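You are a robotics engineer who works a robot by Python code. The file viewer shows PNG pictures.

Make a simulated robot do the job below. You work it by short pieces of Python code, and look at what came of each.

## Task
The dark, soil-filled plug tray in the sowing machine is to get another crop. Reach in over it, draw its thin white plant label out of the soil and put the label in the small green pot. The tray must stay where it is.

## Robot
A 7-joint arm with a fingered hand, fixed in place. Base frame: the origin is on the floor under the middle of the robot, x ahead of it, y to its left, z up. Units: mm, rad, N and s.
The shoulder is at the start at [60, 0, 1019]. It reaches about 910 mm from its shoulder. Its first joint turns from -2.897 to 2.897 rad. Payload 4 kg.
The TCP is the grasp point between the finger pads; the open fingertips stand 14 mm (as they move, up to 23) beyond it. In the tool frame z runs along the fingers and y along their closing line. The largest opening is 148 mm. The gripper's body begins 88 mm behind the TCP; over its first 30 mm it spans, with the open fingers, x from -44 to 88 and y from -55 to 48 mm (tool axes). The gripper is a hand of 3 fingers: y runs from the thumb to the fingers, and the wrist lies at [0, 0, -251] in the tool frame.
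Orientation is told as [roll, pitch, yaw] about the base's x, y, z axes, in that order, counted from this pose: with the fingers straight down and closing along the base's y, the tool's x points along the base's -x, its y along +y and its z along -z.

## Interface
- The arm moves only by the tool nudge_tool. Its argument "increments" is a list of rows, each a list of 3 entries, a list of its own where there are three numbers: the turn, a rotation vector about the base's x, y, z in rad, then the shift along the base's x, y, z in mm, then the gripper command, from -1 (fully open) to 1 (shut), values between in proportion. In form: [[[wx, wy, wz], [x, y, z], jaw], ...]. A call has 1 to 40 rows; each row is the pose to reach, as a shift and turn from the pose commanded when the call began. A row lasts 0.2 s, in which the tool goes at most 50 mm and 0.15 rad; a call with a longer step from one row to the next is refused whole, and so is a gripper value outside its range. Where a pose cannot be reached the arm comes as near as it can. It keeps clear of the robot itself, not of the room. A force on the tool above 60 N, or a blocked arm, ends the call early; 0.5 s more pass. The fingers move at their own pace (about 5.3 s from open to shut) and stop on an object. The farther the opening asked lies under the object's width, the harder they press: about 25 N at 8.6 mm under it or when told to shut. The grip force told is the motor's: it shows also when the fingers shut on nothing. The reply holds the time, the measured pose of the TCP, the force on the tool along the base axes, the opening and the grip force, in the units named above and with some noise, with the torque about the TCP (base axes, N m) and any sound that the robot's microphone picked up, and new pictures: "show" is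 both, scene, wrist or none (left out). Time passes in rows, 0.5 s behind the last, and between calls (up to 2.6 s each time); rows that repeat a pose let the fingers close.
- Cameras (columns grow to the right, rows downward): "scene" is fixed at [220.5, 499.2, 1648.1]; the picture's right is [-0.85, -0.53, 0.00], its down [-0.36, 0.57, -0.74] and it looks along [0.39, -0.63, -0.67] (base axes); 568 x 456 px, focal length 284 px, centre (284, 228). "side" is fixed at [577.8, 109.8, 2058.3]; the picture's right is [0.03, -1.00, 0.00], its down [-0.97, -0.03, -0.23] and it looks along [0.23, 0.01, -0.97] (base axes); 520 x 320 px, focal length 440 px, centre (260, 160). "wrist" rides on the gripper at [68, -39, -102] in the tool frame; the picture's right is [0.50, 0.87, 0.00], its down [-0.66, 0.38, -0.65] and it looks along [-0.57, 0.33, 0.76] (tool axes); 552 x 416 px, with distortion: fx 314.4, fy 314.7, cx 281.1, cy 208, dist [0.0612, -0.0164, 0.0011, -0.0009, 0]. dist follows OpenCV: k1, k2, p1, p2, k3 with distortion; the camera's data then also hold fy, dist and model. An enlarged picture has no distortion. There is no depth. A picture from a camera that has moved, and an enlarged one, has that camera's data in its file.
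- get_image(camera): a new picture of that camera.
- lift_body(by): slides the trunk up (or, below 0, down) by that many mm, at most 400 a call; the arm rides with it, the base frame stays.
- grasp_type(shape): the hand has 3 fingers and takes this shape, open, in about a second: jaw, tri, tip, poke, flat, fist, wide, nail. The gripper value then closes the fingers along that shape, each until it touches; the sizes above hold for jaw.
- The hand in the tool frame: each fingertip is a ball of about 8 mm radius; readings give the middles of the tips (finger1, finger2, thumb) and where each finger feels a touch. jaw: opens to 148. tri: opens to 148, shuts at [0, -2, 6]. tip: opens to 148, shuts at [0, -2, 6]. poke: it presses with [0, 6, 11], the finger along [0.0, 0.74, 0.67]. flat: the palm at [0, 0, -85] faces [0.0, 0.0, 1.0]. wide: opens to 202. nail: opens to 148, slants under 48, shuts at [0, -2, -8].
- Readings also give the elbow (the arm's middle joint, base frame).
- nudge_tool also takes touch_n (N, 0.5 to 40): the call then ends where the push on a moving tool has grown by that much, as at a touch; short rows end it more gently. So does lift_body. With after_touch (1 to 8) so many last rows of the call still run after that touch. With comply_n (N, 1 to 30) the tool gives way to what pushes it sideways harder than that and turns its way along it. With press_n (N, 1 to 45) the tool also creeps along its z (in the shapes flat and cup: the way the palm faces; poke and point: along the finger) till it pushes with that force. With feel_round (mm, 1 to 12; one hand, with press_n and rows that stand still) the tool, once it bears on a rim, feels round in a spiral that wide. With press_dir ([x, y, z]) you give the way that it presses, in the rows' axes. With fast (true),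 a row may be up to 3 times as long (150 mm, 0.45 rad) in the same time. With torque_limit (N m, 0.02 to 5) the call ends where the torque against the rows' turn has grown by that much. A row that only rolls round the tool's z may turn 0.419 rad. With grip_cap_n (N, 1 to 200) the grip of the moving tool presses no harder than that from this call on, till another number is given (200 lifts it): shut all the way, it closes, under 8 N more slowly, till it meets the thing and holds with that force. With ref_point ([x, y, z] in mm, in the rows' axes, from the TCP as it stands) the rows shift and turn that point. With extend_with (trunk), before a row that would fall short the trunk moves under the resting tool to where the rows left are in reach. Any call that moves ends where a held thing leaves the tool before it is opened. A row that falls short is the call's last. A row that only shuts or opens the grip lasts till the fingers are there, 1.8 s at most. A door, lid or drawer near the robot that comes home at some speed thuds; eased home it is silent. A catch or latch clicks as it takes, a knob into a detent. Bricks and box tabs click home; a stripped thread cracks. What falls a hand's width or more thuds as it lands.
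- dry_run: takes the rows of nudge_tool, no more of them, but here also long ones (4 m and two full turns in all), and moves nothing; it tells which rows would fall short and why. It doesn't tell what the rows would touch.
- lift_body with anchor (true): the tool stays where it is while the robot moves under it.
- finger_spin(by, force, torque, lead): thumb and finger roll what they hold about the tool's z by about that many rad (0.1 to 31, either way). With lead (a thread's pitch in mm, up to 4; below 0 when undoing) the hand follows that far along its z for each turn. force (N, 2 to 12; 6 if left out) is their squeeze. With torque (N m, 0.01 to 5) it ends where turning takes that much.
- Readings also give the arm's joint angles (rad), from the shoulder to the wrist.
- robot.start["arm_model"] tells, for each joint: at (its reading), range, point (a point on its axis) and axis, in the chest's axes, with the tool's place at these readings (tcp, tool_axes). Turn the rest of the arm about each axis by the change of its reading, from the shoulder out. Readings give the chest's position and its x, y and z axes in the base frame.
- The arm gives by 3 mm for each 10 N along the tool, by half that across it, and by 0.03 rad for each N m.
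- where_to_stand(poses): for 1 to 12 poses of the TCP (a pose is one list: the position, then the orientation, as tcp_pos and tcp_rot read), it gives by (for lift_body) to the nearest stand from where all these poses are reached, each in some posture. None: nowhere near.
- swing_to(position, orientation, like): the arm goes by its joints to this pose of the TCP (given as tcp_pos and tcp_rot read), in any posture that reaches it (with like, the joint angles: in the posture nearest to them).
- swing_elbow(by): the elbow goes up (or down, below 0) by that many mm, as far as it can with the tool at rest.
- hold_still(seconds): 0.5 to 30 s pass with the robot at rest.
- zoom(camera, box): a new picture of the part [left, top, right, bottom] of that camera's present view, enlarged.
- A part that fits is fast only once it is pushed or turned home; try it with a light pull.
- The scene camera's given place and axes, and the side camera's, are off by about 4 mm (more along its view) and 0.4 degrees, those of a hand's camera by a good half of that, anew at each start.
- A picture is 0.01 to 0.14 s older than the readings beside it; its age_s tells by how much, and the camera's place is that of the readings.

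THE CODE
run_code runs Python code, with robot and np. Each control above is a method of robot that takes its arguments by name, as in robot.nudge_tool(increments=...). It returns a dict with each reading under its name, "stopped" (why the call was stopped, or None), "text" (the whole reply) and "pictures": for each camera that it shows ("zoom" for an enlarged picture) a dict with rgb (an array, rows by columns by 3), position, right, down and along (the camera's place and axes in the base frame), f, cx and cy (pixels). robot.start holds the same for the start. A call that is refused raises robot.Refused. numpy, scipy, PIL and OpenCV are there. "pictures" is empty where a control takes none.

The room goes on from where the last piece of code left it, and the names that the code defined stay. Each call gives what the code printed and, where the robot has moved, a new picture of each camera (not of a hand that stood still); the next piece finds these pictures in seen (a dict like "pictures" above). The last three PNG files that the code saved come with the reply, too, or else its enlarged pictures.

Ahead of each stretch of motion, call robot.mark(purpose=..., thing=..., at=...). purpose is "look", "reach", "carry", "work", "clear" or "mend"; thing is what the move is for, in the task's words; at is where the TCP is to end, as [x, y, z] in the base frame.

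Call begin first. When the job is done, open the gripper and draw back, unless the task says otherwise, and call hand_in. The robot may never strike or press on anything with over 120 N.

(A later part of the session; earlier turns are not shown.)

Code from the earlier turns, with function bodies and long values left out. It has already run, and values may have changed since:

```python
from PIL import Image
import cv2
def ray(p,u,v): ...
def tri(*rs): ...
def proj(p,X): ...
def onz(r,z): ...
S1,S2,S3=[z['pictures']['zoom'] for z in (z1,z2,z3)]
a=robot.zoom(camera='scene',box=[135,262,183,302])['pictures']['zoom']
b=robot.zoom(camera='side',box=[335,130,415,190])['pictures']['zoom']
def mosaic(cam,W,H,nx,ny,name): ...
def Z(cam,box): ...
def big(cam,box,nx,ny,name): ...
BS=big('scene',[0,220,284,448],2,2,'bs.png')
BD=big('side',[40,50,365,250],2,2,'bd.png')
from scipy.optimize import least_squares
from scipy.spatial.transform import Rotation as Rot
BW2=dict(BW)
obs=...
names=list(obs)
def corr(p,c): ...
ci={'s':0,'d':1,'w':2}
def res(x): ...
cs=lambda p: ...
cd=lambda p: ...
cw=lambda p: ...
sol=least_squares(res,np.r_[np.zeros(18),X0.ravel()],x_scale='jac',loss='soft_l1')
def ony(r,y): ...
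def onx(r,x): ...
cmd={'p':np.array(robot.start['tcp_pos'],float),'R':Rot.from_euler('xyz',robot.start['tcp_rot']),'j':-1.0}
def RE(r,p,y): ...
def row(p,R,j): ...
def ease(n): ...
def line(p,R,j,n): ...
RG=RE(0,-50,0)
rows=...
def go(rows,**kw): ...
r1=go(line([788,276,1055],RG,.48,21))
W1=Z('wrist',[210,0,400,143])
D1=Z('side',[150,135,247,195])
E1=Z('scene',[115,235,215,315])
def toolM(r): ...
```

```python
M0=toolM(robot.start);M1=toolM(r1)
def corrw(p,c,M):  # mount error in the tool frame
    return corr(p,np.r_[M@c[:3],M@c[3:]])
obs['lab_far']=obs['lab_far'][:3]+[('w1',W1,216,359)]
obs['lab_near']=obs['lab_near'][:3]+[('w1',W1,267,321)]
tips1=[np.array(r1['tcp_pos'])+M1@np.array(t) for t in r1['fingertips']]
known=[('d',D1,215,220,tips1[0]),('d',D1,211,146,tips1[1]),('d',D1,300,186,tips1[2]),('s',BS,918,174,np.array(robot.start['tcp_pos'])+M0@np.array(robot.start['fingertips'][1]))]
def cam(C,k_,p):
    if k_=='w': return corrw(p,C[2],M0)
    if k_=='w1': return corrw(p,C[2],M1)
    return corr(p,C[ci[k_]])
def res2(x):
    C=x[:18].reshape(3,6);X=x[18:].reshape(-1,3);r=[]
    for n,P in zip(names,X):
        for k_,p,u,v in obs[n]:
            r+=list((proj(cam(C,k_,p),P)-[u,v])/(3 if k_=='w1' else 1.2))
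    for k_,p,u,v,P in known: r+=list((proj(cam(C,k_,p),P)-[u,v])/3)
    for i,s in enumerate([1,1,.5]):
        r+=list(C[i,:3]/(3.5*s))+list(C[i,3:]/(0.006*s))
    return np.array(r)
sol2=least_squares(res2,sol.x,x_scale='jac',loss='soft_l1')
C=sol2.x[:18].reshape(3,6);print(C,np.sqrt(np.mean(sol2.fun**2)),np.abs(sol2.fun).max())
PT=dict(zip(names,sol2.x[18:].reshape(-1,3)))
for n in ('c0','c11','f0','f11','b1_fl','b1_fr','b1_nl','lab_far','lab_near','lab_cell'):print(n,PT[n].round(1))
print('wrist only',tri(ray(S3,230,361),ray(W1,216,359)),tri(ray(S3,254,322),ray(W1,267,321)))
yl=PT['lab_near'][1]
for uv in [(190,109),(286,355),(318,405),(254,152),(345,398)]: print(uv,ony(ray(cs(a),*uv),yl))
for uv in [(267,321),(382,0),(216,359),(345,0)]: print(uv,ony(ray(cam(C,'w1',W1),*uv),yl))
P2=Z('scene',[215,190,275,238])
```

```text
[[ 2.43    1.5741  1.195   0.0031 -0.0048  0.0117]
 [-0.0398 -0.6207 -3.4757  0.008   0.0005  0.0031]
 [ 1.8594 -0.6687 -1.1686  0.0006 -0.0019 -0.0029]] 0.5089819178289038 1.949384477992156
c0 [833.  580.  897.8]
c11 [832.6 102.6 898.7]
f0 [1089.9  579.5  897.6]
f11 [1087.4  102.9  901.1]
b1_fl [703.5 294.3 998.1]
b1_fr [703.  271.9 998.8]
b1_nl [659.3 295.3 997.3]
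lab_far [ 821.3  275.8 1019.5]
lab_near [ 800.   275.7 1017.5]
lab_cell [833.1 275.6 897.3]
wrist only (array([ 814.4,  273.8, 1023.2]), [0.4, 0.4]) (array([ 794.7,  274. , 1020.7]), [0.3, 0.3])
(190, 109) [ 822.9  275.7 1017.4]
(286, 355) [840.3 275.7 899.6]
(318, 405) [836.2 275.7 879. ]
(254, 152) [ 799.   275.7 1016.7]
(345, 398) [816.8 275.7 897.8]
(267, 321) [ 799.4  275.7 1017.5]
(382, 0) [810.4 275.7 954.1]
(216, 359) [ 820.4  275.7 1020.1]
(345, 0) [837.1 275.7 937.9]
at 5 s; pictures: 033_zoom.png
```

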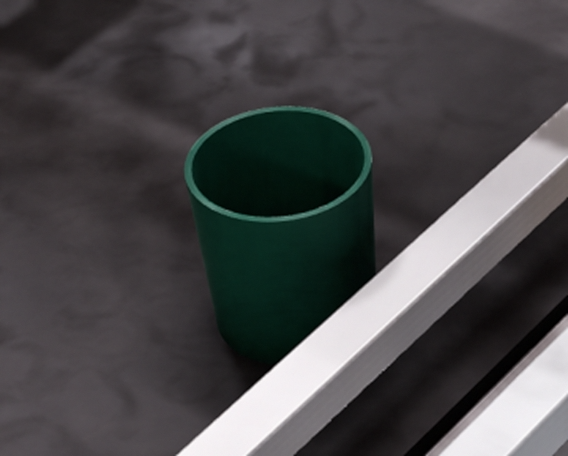

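```python
robot.mark(purpose='reach',thing='thin white plant label',at=[809,278,1003])
r2=go(line([809.4,278,1002.7],RG,.76,8),touch_n=5,grip_cap_n=12)
W2=Z('wrist',[190,60,380,203]);D2=Z('side',[150,135,247,195]);E2=Z('scene',[125,245,225,325])
M2=toolM(r2)
for P in (PT['lab_far'],PT['lab_near']):
    print(proj(corrw(W2,C[2],M2),P),proj(cd(D2),P),proj(cs(E2),P))
for t in r2['fingertips']:
    P=np.array(r2['tcp_pos'])+M2@np.array(t);print(P,proj(corrw(W2,C[2],M2),P),proj(cd(D2),P),proj(cs(E2),P))
```

```text
time: 7.7
tcp_pos: [808.8, 277.7, 1002.8]
tcp_rot: [0.006, -0.866, -0.006]
contact_force: [0.4, -0.5, -0.3]
moment: [0.01, 0.03, -0.03]
finger_gap: 17.1
gripper_force: 0.1
shape: jaw
fingertips: [[11.7, 5.4, 4.0], [-11.5, 5.3, 4.2], [0.3, -13.9, 5.6]]
joint angles: [-0.522, 0.972, -0.162, 0.759, -0.379, 0.66, -0.873]
elbow: [323.5, 144.2, 1178.9]
joints allow a turn about the tool's z of: [4.363, -2.269]
trunk travel left (down, up): [-454.0, 136.0]
chest position: [-0.6, -0.4, 1019.2]
chest axes: [[1.0, 0.0, -0.0001], [0.0, 1.0, -0.0001], [0.0001, 0.0001, 1.0]]
[182.8518 474.9817] [257.3654 134.3697] [146.8904 150.6926]
[226.964  480.2197] [255.2091 181.0349] [176.4317 171.3708]
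[804.2747 283.1512 991.3171] [337.5696 321.0523] [248.0502 183.5825] [174.6686 210.3748]
[ 819.4574  282.9613 1008.8596] [254.117  428.9455] [244.9709 143.1387] [144.1665 175.2638]
[812.8516 263.8093 998.8894] [177.1084 315.3596] [288.5675 163.2378] [190.2405 167.9014]
at 8 s; pictures: scene, wrist, side, 035_zoom.png, 036_zoom.png, 037_zoom.png
```

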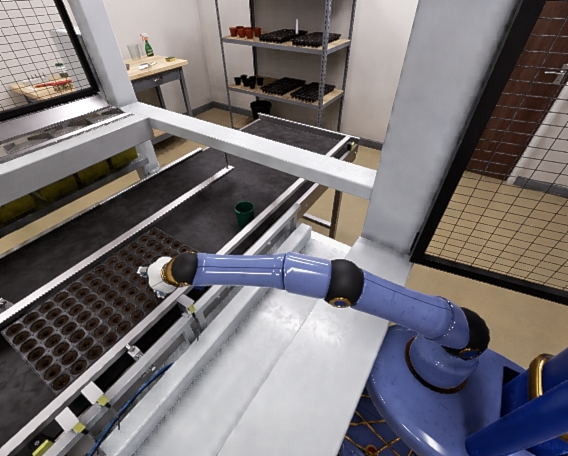

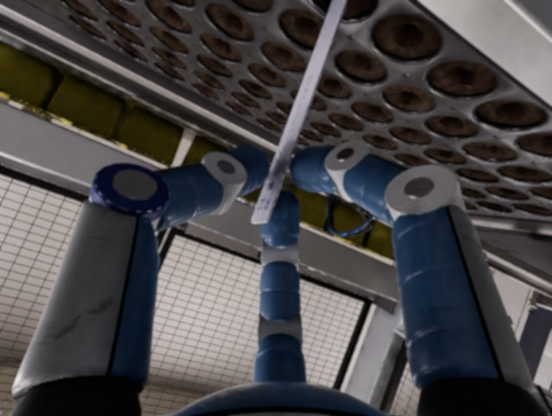

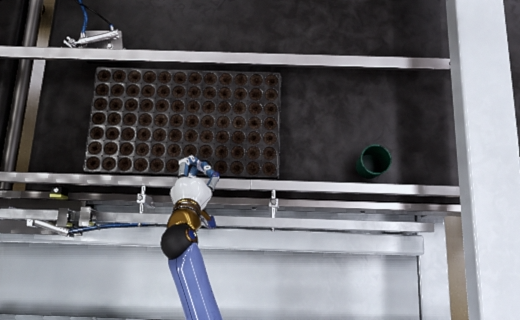

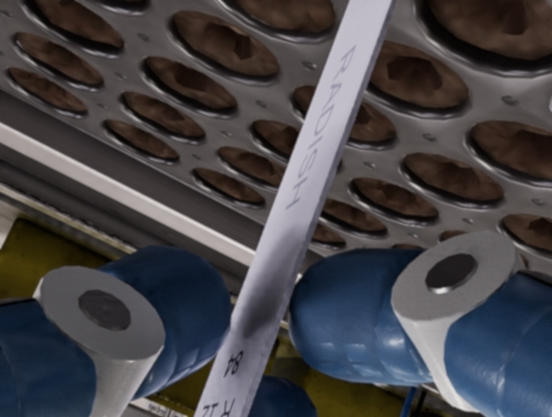

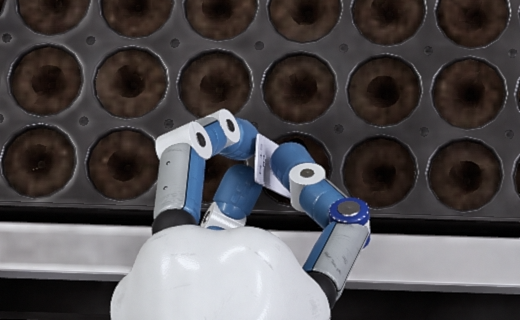

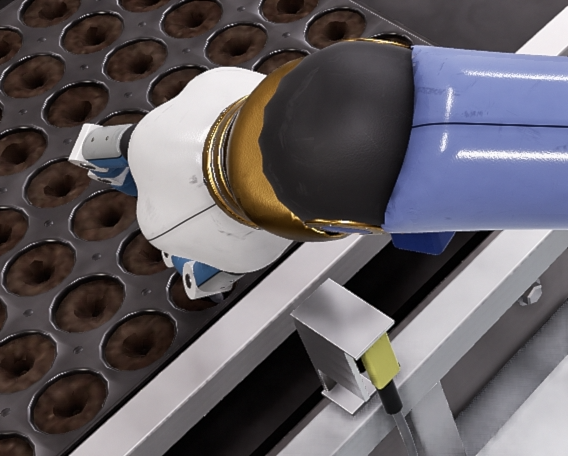

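```python
robot.mark(purpose='reach',thing='thin white plant label',at=[809,278,1003])
r3=go([row(cmd['p'],cmd['R'],1.0)],grip_cap_n=12)
W3=Z('wrist',[190,100,380,243]);D3=Z('side',[150,135,247,195])
```

```text
time: 9.2
tcp_pos: [808.8, 277.7, 1002.9]
tcp_rot: [0.006, -0.866, -0.006]
contact_force: [-0.6, -0.6, -1.0]
mean force: [-0.02, -0.12, -0.21]
moment: [0.03, 0.01, -0.01]
finger_gap: 2.1
gripper_force: 11.5
shape: jaw
fingertips: [[6.1, 3.8, 4.3], [-6.1, 4.1, 4.8], [0.5, -8.1, 4.8]]
touch: [-, -, [0.0, -3.3, 4.8]]
joint angles: [-0.522, 0.972, -0.162, 0.759, -0.379, 0.66, -0.873]
elbow: [321.7, 142.2, 1177.7]
joints allow a turn about the tool's z of: [4.363, -2.269]
trunk travel left (down, up): [-454.0, 136.0]
chest position: [-0.6, -0.4, 1019.2]
chest axes: [[1.0, 0.0, -0.0001], [0.0, 1.0, -0.0002], [0.0001, 0.0002, 1.0]]
heard: pop
at 9 s; pictures: scene, wrist, side, 040_zoom.png, 041_zoom.png
```

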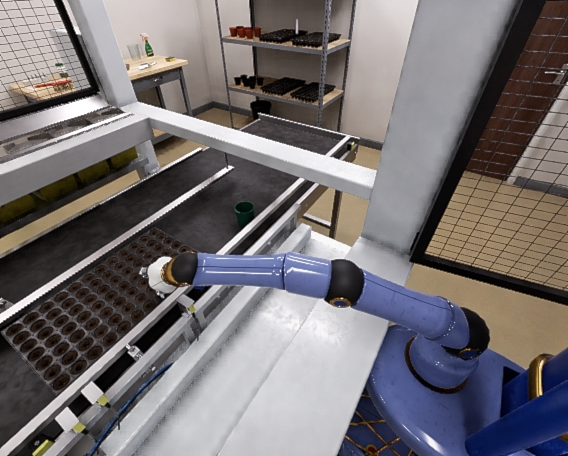

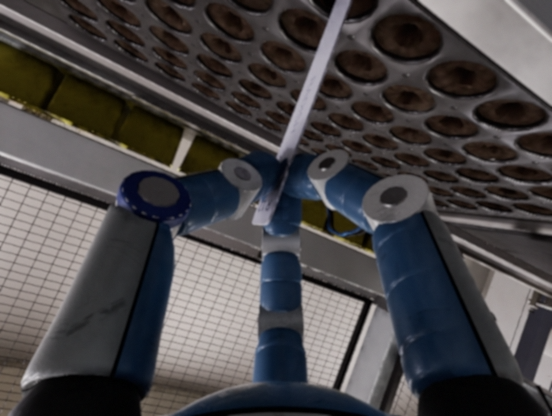

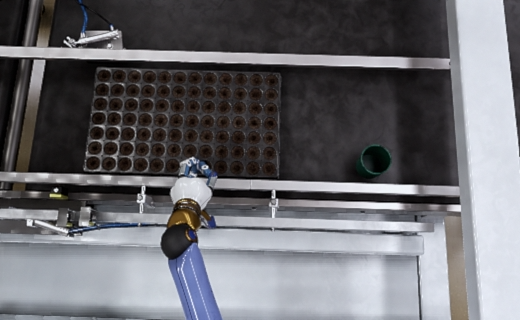

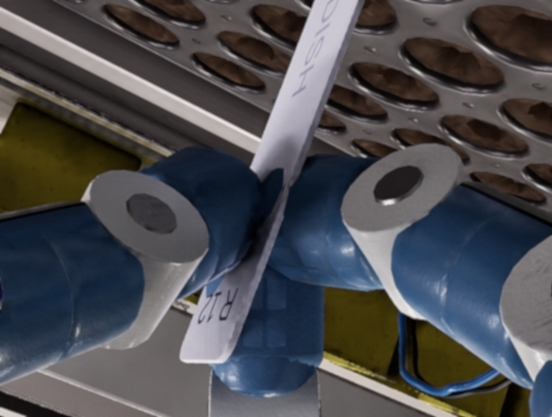

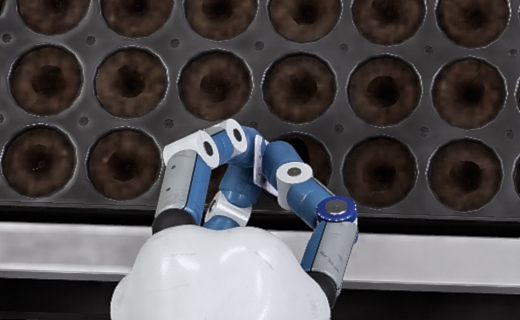

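```python
ax=np.array([-0.165,0,0.986]);tgt=cmd['p']+75*ax
print(robot.dry_run(increments=line(tgt,RG,1,10))['text'])
robot.mark(purpose='work',thing='thin white plant label',at=[float(v) for v in tgt.round()])
r4=go(line(tgt,RG,1,10),touch_n=10)
W4=Z('wrist',[190,0,500,234]);D4=Z('side',[150,135,247,195]);E4=Z('scene',[115,235,215,315])
```

```text
every row is in reach
fingertips at the last pose, as now bent (base frame): [[796.0, 282.0, 1070.0], [804.0, 282.0, 1079.0], [800.0, 270.0, 1074.0]]
time: 12.9
tcp_pos: [796.9, 278.8, 1077.4]
tcp_rot: [0.006, -0.866, -0.006]
contact_force: [0.2, -0.2, 0.4]
moment: [0.0, 0.01, 0.0]
finger_gap: 2.1
gripper_force: 11.9
shape: jaw
fingertips: [[6.1, 3.8, 4.3], [-6.1, 4.1, 4.8], [0.5, -8.1, 4.8]]
touch: [-, -, [0.6, -3.6, 4.4]]
joint angles: [-0.51, 0.925, -0.12, 0.618, -0.354, 0.838, -0.958]
elbow: [316.4, 136.6, 1194.6]
joints allow a turn about the tool's z of: [4.189, -2.094]
trunk travel left (down, up): [-454.0, 136.0]
chest position: [-0.7, -0.4, 1019.2]
chest axes: [[1.0, 0.0, 0.0], [0.0, 1.0, -0.0001], [0.0, 0.0001, 1.0]]
at 13 s; pictures: scene, wrist, side, 045_zoom.png, 046_zoom.png, 047_zoom.png
```

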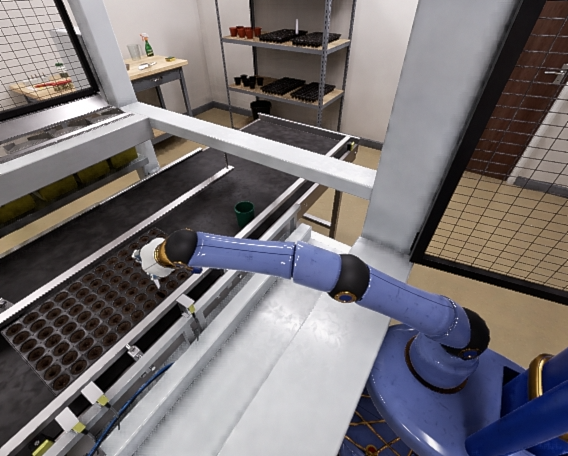

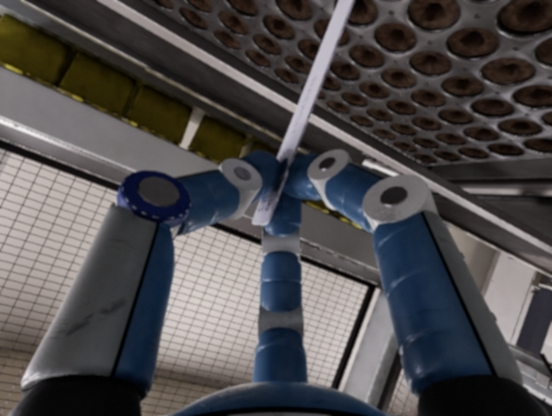

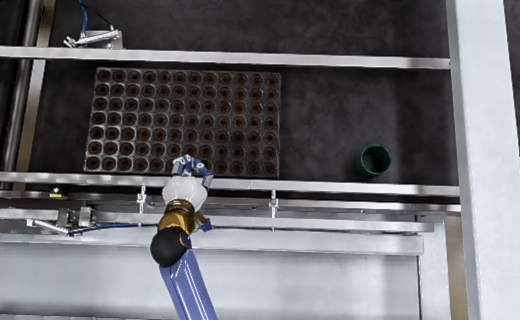

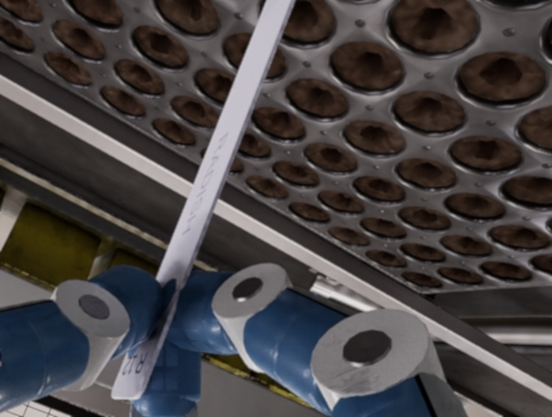

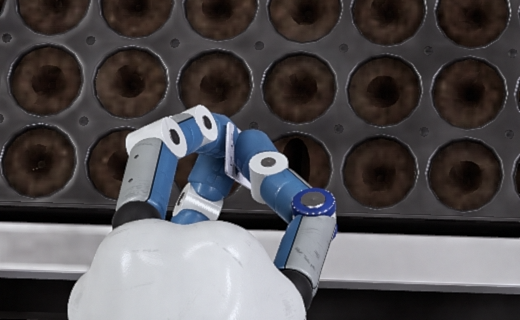

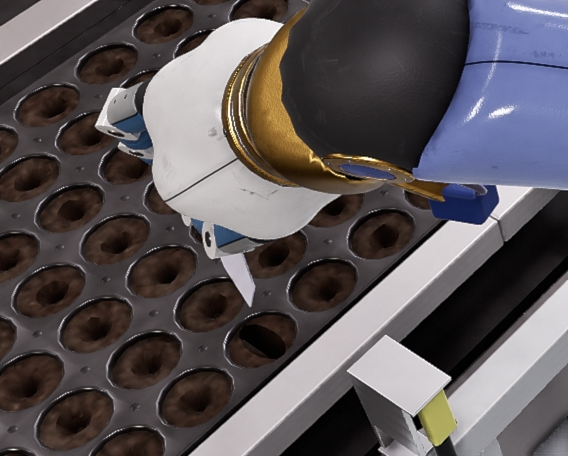

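```python
M4=toolM(r4)
for y in (274,277,280): print(ony(ray(cs(E4),251,307),y))
for uv in [(268,0),(296,0),(112,397),(138,398)]: print(uv,ony(ray(corrw(W4,C[2],M4),*uv),276.8))
print('rim',tri(ray(cs(P2),279,163),ray(cd(b),267.5,157)))
pc=tri(ray(cs(P2),279,163),ray(cd(b),267.5,157))[0]
def draw(p,pts,col=(255,0,0),im=None):
    im=p['rgb'].copy() if im is None else im
    for P in pts: cv2.circle(im,tuple(int(round(v)) for v in proj(p,P)),1,col,-1)
    return im
th=np.linspace(0,2*np.pi,48)
circ=lambda r,z:[[pc[0]+r*np.cos(t),pc[1]+r*np.sin(t),z] for t in th]
br=lambda p:(255*(p['rgb']/255)**.55).astype(np.uint8)
for nm,p in (('p1.png',cs(P2)),('p2.png',cd(b))):
    Image.fromarray(draw(p,circ(35,847),(255,255,0),draw(p,circ(40,pc[2]),im=br(p)))).save(nm)
```

```text
[829.4 274.  928. ]
[821.4 277.  937.6]
[813.4 280.  947.1]
(268, 0) [820.6 276.8 976.4]
(296, 0) [796.2 276.8 991.3]
(112, 397) [ 811.   276.8 1093.9]
(138, 398) [ 791.1  276.8 1091.6]
rim (array([ 857.5, -177.2,  935.5]), [0.0, 0.0])
at 13 s; pictures: p1.png, p2.png
```

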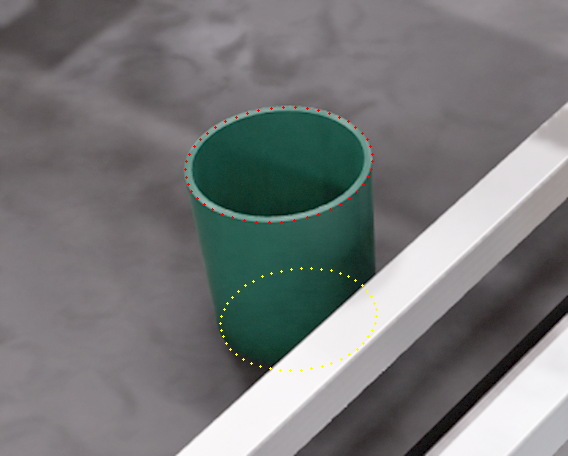

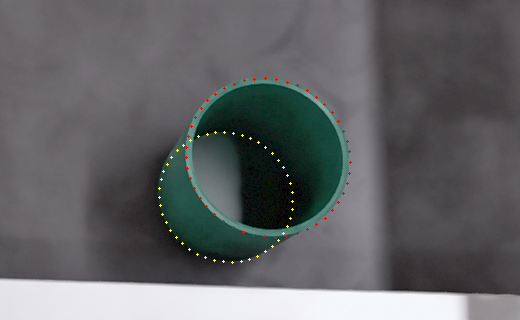

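```python
tipoff=np.array([26,-2,-141.])
def pose_for(tip,roll):
    Rx=Rot.from_euler('x',-roll,degrees=True)
    return np.array(tip,float)-Rx.apply(tipoff),Rx*RG
tip0=cmd['p']+tipoff;tip1=np.array([857.5,-172,955])
rows=[]
for s in ease(19):
    tp=tip0+s*(tip1-tip0);tp[2]+=18*np.sin(np.pi*s)
    rows.append(row(*pose_for(tp,20*s),1))
pf,Rf=pose_for([857.5,-199,852],29)
d=robot.dry_run(increments=rows+[row(pf,Rf,1)]);print(d['text'],pf)
if 'every row is in reach' in d['text']:
    robot.mark(purpose='carry',thing='thin white plant label to the small green pot',at=[float(v) for v in pf.round()])
    r5=go(rows)
    D5=Z('side',[310,125,423,195]);E5=Z('scene',[190,155,290,235])
    M5=toolM(r5);print(proj(cd(D5),tip1),proj(cs(E5),tip1))
```

```text
every row is in reach
fingertips at the last pose, as now bent (base frame): [[831.0, -129.0, 966.0], [838.0, -124.0, 974.0], [835.0, -137.0, 976.0]] [ 831.5    -128.8926  974.3518]
time: 16.9
tcp_pos: [830.6, -120.6, 1087.4]
tcp_rot: [-0.509, -0.803, 0.387]
contact_force: [-0.2, 0.2, -1.3]
moment: [-0.02, -0.02, -0.02]
finger_gap: 2.1
gripper_force: 11.7
shape: jaw
fingertips: [[6.1, 3.8, 4.3], [-6.1, 4.1, 4.8], [0.5, -8.1, 4.8]]
touch: [-, -, [-0.2, -3.5, 5.3]]
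joint angles: [0.143, 0.756, 0.058, 0.927, -0.307, 0.564, -1.674]
elbow: [317.1, -33.6, 1241.8]
joints allow a turn about the tool's z of: [5.236, -1.571]
trunk travel left (down, up): [-454.0, 136.0]
chest position: [-0.6, -0.6, 1019.2]
chest axes: [[1.0, 0.0, -0.0001], [0.0, 1.0, 0.0], [0.0001, 0.0, 1.0]]
[304.6455 148.9146] [301.9581 279.0094]
at 17 s; pictures: scene, wrist, side, 051_zoom.png, 052_zoom.png
```

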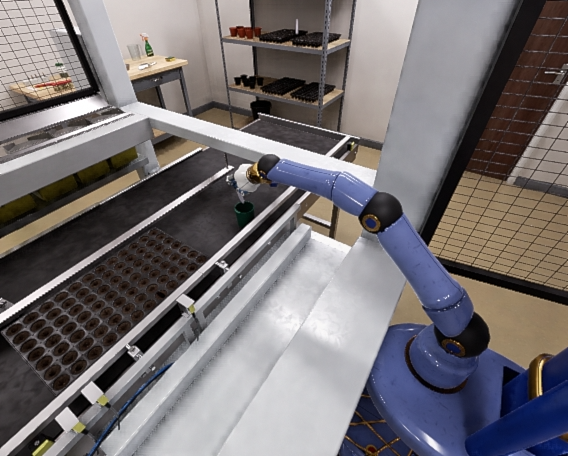

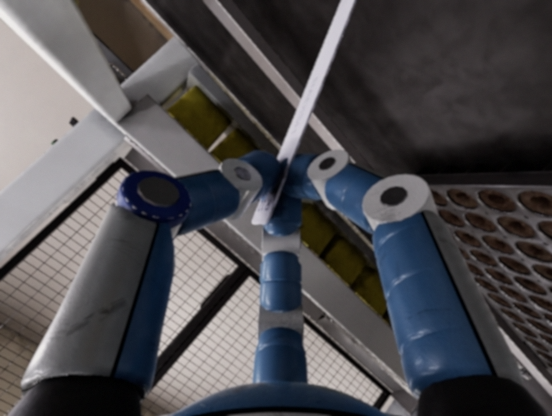

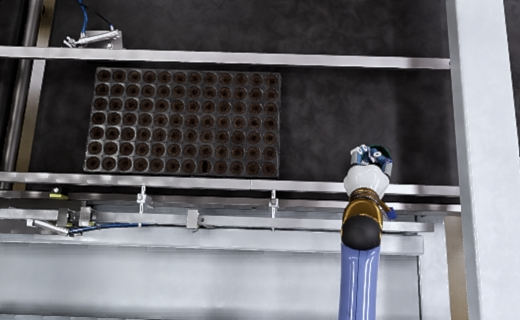

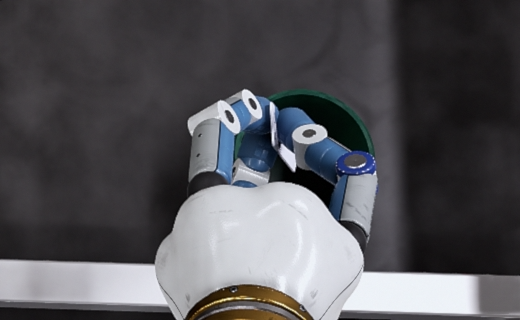

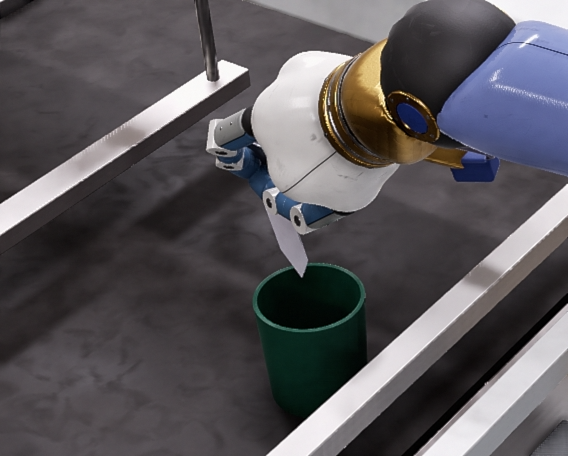

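```python
def pose2(tip,roll,dp):
    Rx=Rot.from_euler('x',-roll,degrees=True)*Rot.from_euler('y',dp,degrees=True)
    return np.array(tip,float)-Rx.apply(tipoff),Rx*RG
tip2=np.array([861,-199,851.])
rows=[row(*pose2(tip1+s*(tip2-tip1),20+9*s,7*s),1) for s in ease(14)]
pf,Rf=pose2(tip2,29,7)
d=robot.dry_run(increments=rows);print(d['text'],pf)
if 'every row is in reach' in d['text']:
    robot.mark(purpose='carry',thing='thin white plant label into the small green pot',at=[float(v) for v in pf.round()])
    r6=go(rows,touch_n=2.5)
    D6=Z('side',[310,125,423,195]);E6=Z('scene',[190,155,290,235]);W6=Z('wrist',[170,0,490,241])
```

```text
every row is in reach
fingertips at the last pose, as now bent (base frame): [[851.0, -128.0, 967.0], [859.0, -124.0, 974.0], [855.0, -136.0, 977.0]] [ 852.3774 -127.866   975.2039]
time: 22.1
tcp_pos: [852.0, -127.1, 976.8]
tcp_rot: [-0.641, -0.641, 0.419]
contact_force: [-0.4, 0.0, 0.2]
moment: [0.01, 0.02, 0.04]
finger_gap: 2.1
gripper_force: 11.7
shape: jaw
fingertips: [[6.1, 3.8, 4.3], [-6.1, 4.1, 4.8], [0.5, -8.1, 4.8]]
touch: [-, -, [-0.1, -3.1, 5.3]]
joint angles: [0.016, 0.979, -0.117, 0.829, -0.443, 0.567, -1.532]
elbow: [358.7, -8.8, 1177.4]
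joints allow a turn about the tool's z of: [5.236, -1.571]
trunk travel left (down, up): [-454.0, 136.0]
chest position: [-0.5, -0.6, 1019.2]
chest axes: [[1.0, 0.0, -0.0002], [0.0, 1.0, 0.0], [0.0002, 0.0, 1.0]]
at 22 s; pictures: scene, wrist, side, 056_zoom.png, 057_zoom.png, 058_zoom.png
```

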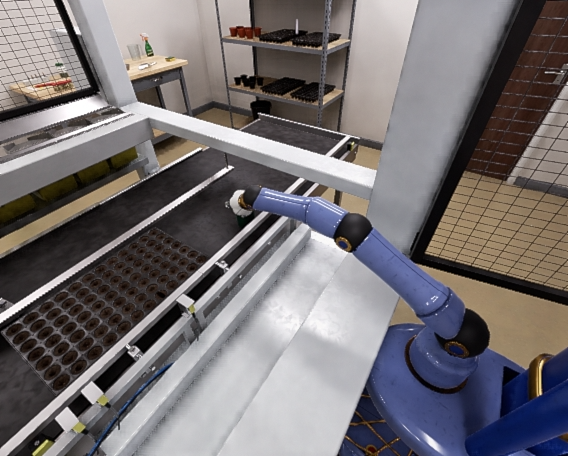

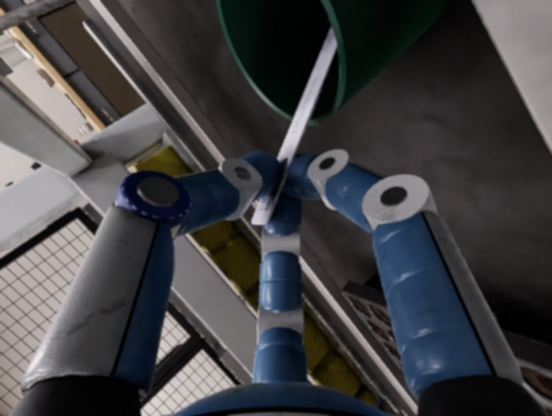

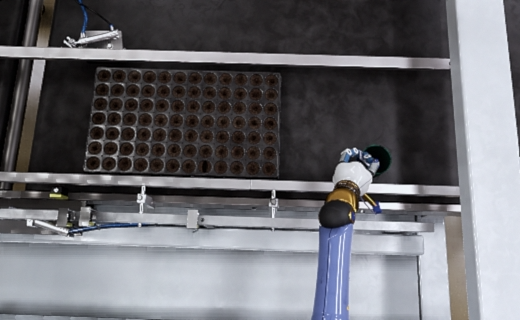

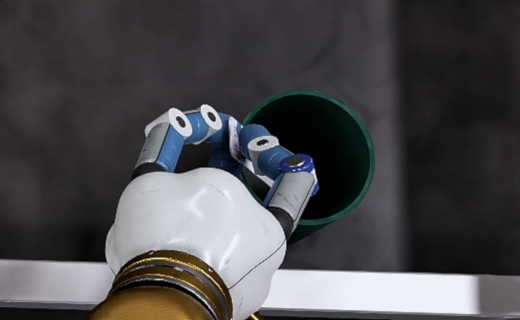

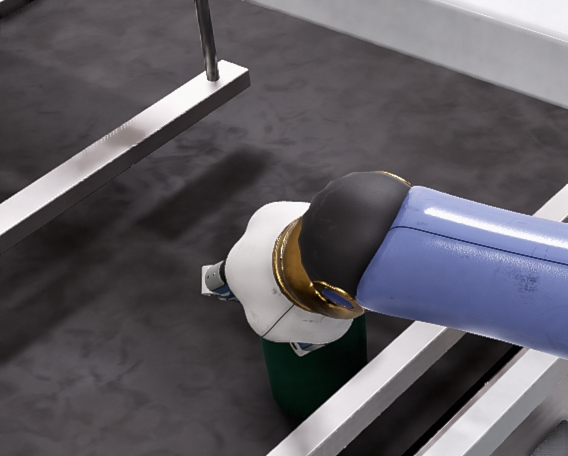

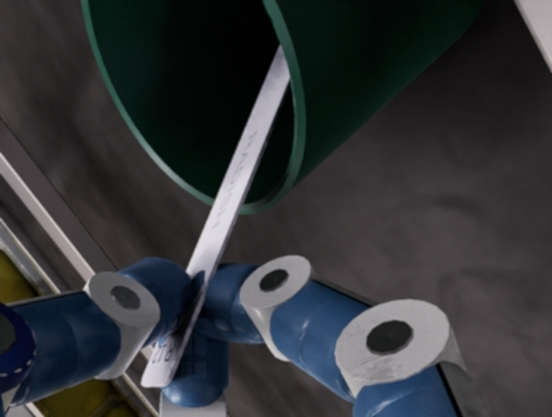

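```python
back=cmd['p']+np.array([-105,45,115.])
robot.mark(purpose='clear',thing='thin white plant label',at=[float(v) for v in back.round()])
r7=go([row(cmd['p'],cmd['R'],0.1)])
D7=Z('side',[310,125,423,195]);W7=Z('wrist',[170,0,490,241])
```

```text
time: 23.9
tcp_pos: [851.9, -127.0, 976.9]
tcp_rot: [-0.64, -0.639, 0.421]
contact_force: [0.0, 0.2, -0.9]
mean force: [-0.1, 0.13, -0.08]
moment: [-0.01, 0.01, -0.03]
finger_gap: 67.2
gripper_force: 0.1
shape: jaw
fingertips: [[35.9, 21.3, 6.1], [-36.6, 21.0, 6.0], [-0.2, -41.3, 6.3]]
joint angles: [0.016, 0.979, -0.119, 0.831, -0.443, 0.567, -1.532]
elbow: [358.7, -8.8, 1177.4]
joints allow a turn about the tool's z of: [5.236, -1.571]
trunk travel left (down, up): [-454.0, 136.0]
chest position: [-0.5, -0.5, 1019.2]
chest axes: [[1.0, 0.0, -0.0001], [0.0, 1.0, -0.0001], [0.0001, 0.0001, 1.0]]
at 24 s; pictures: scene, wrist, side, 061_zoom.png, 062_zoom.png
```

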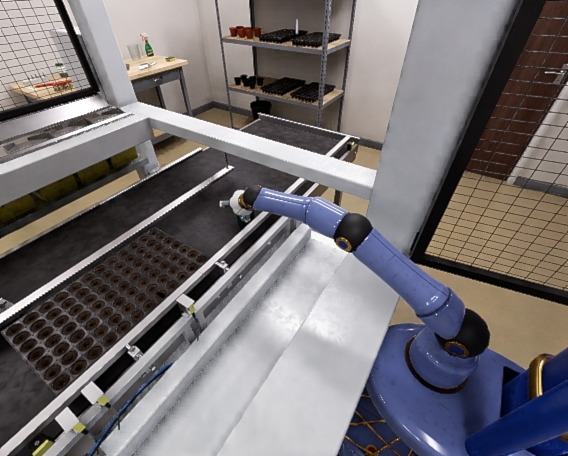

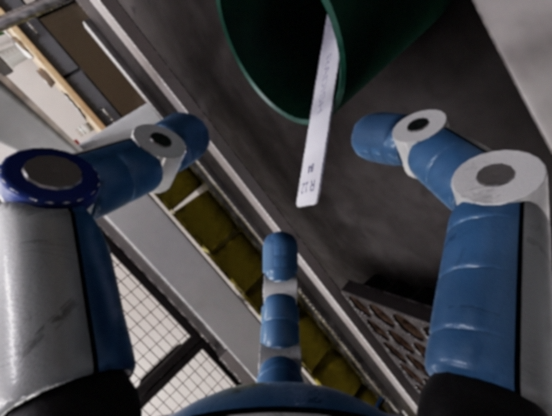

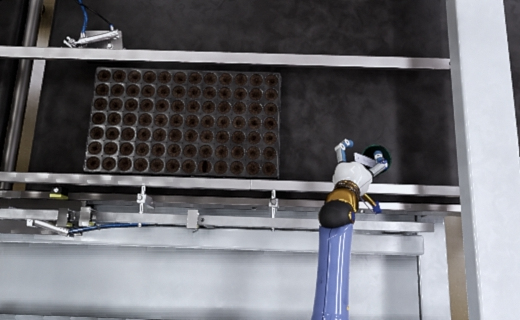

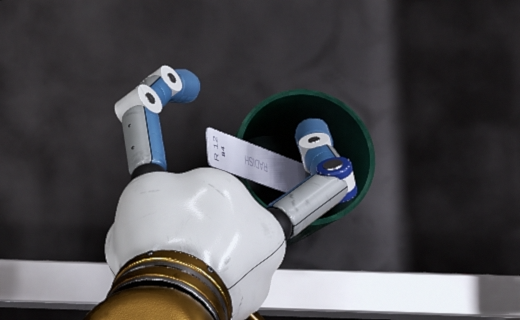

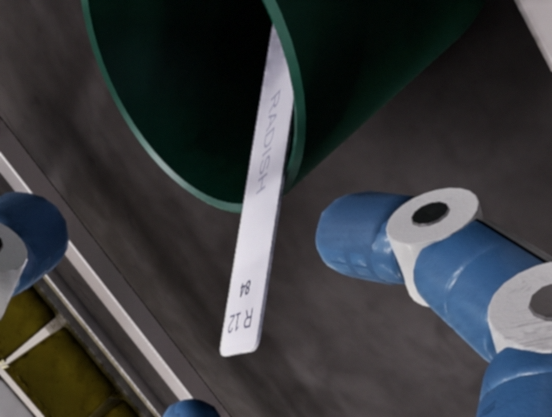

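```python
back=cmd['p']-200*toolM(r7)[:,2]
rows=line(back,cmd['R'],-1,15)
d=robot.dry_run(increments=rows);print(d['text'],back)
if 'every row is in reach' in d['text']:
    robot.mark(purpose='clear',thing='thin white plant label',at=[float(v) for v in back.round()])
    r8=go(rows)
    D8=Z('side',[335,130,415,190]);T8=Z('side',[40,50,365,250])
    Image.fromarray(np.hstack([b['rgb'],D8['rgb']])).save('pot_before_after.png')
    T0=cv2.resize(BD['rgb'],(520,320),interpolation=cv2.INTER_AREA)
    Image.fromarray(np.hstack([T0,T8['rgb']])).save('tray_before_after.png')
    g=lambda im:cv2.cvtColor(im,cv2.COLOR_RGB2GRAY)[35:170,90:380].astype(np.float32)
    print('tray shift px',cv2.phaseCorrelate(g(T0),g(T8['rgb'])))
```

```text
every row is in reach
fingertips at the last pose, as now bent (base frame): [[693.0, -53.0, 1069.0], [746.0, -29.0, 1112.0], [720.0, -96.0, 1121.0]] [ 716.247   -57.9552 1103.9711]
time: 27.2
tcp_pos: [715.0, -58.5, 1104.6]
tcp_rot: [-0.64, -0.639, 0.421]
contact_force: [-0.1, -0.2, 0.6]
moment: [0.01, -0.01, 0.0]
finger_gap: 147.4
gripper_force: 0.1
shape: jaw
fingertips: [[71.2, 40.7, 5.8], [-71.3, 41.0, 6.9], [0.2, -81.5, 6.7]]
joint angles: [-0.279, 0.41, -0.3, 1.44, -0.522, 0.585, -1.389]
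elbow: [223.4, 35.5, 1314.1]
joints allow a turn about the tool's z of: [5.411, -1.745]
trunk travel left (down, up): [-454.0, 136.0]
chest position: [-0.6, -0.5, 1019.7]
chest axes: [[1.0, 0.0, -0.0001], [0.0, 1.0, -0.0001], [0.0001, 0.0001, 1.0]]
tray shift px ((0.02338455282836094, 0.4345459027039169), 0.7426246967080199)
at 27 s; pictures: scene, wrist, side, pot_before_after.png, tray_before_after.png
```

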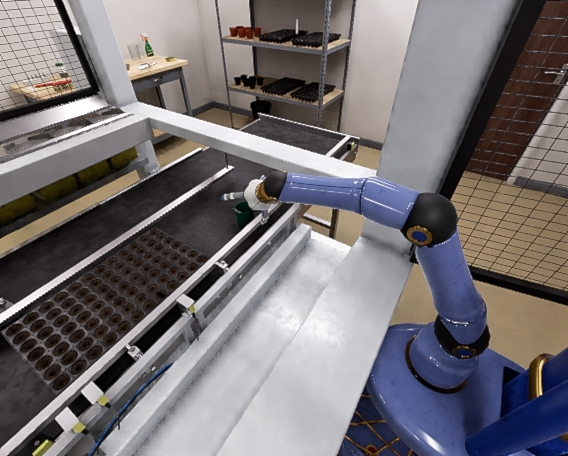

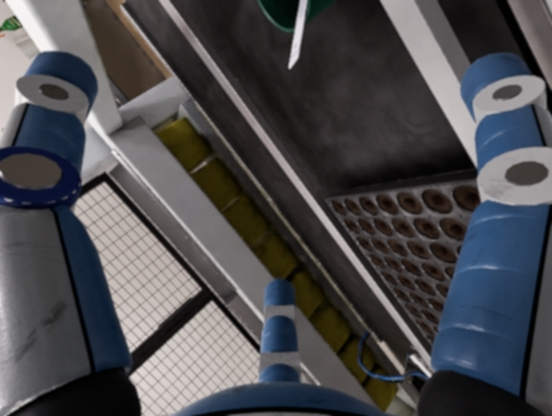

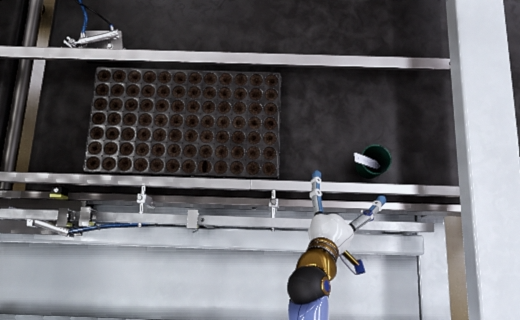

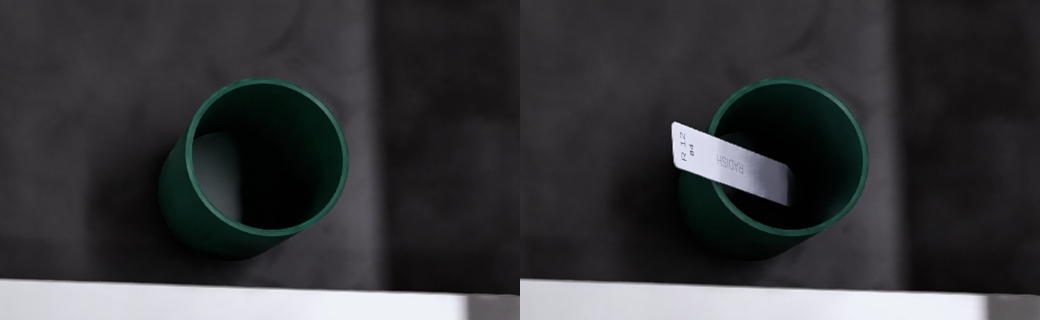

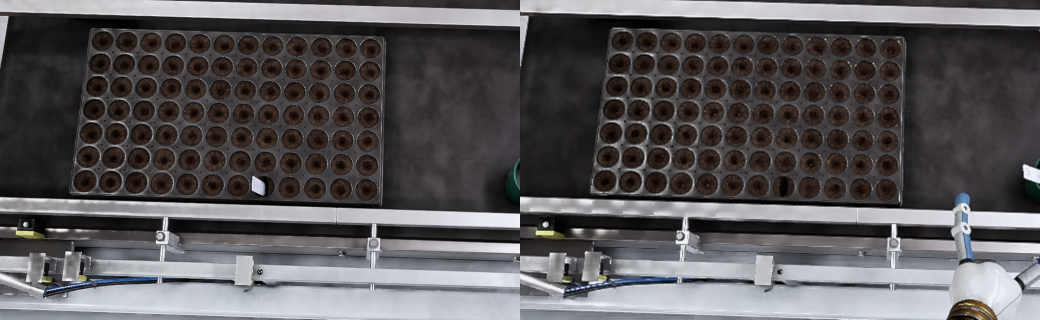

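Request:
hand_in()

```text
Handed in.
```

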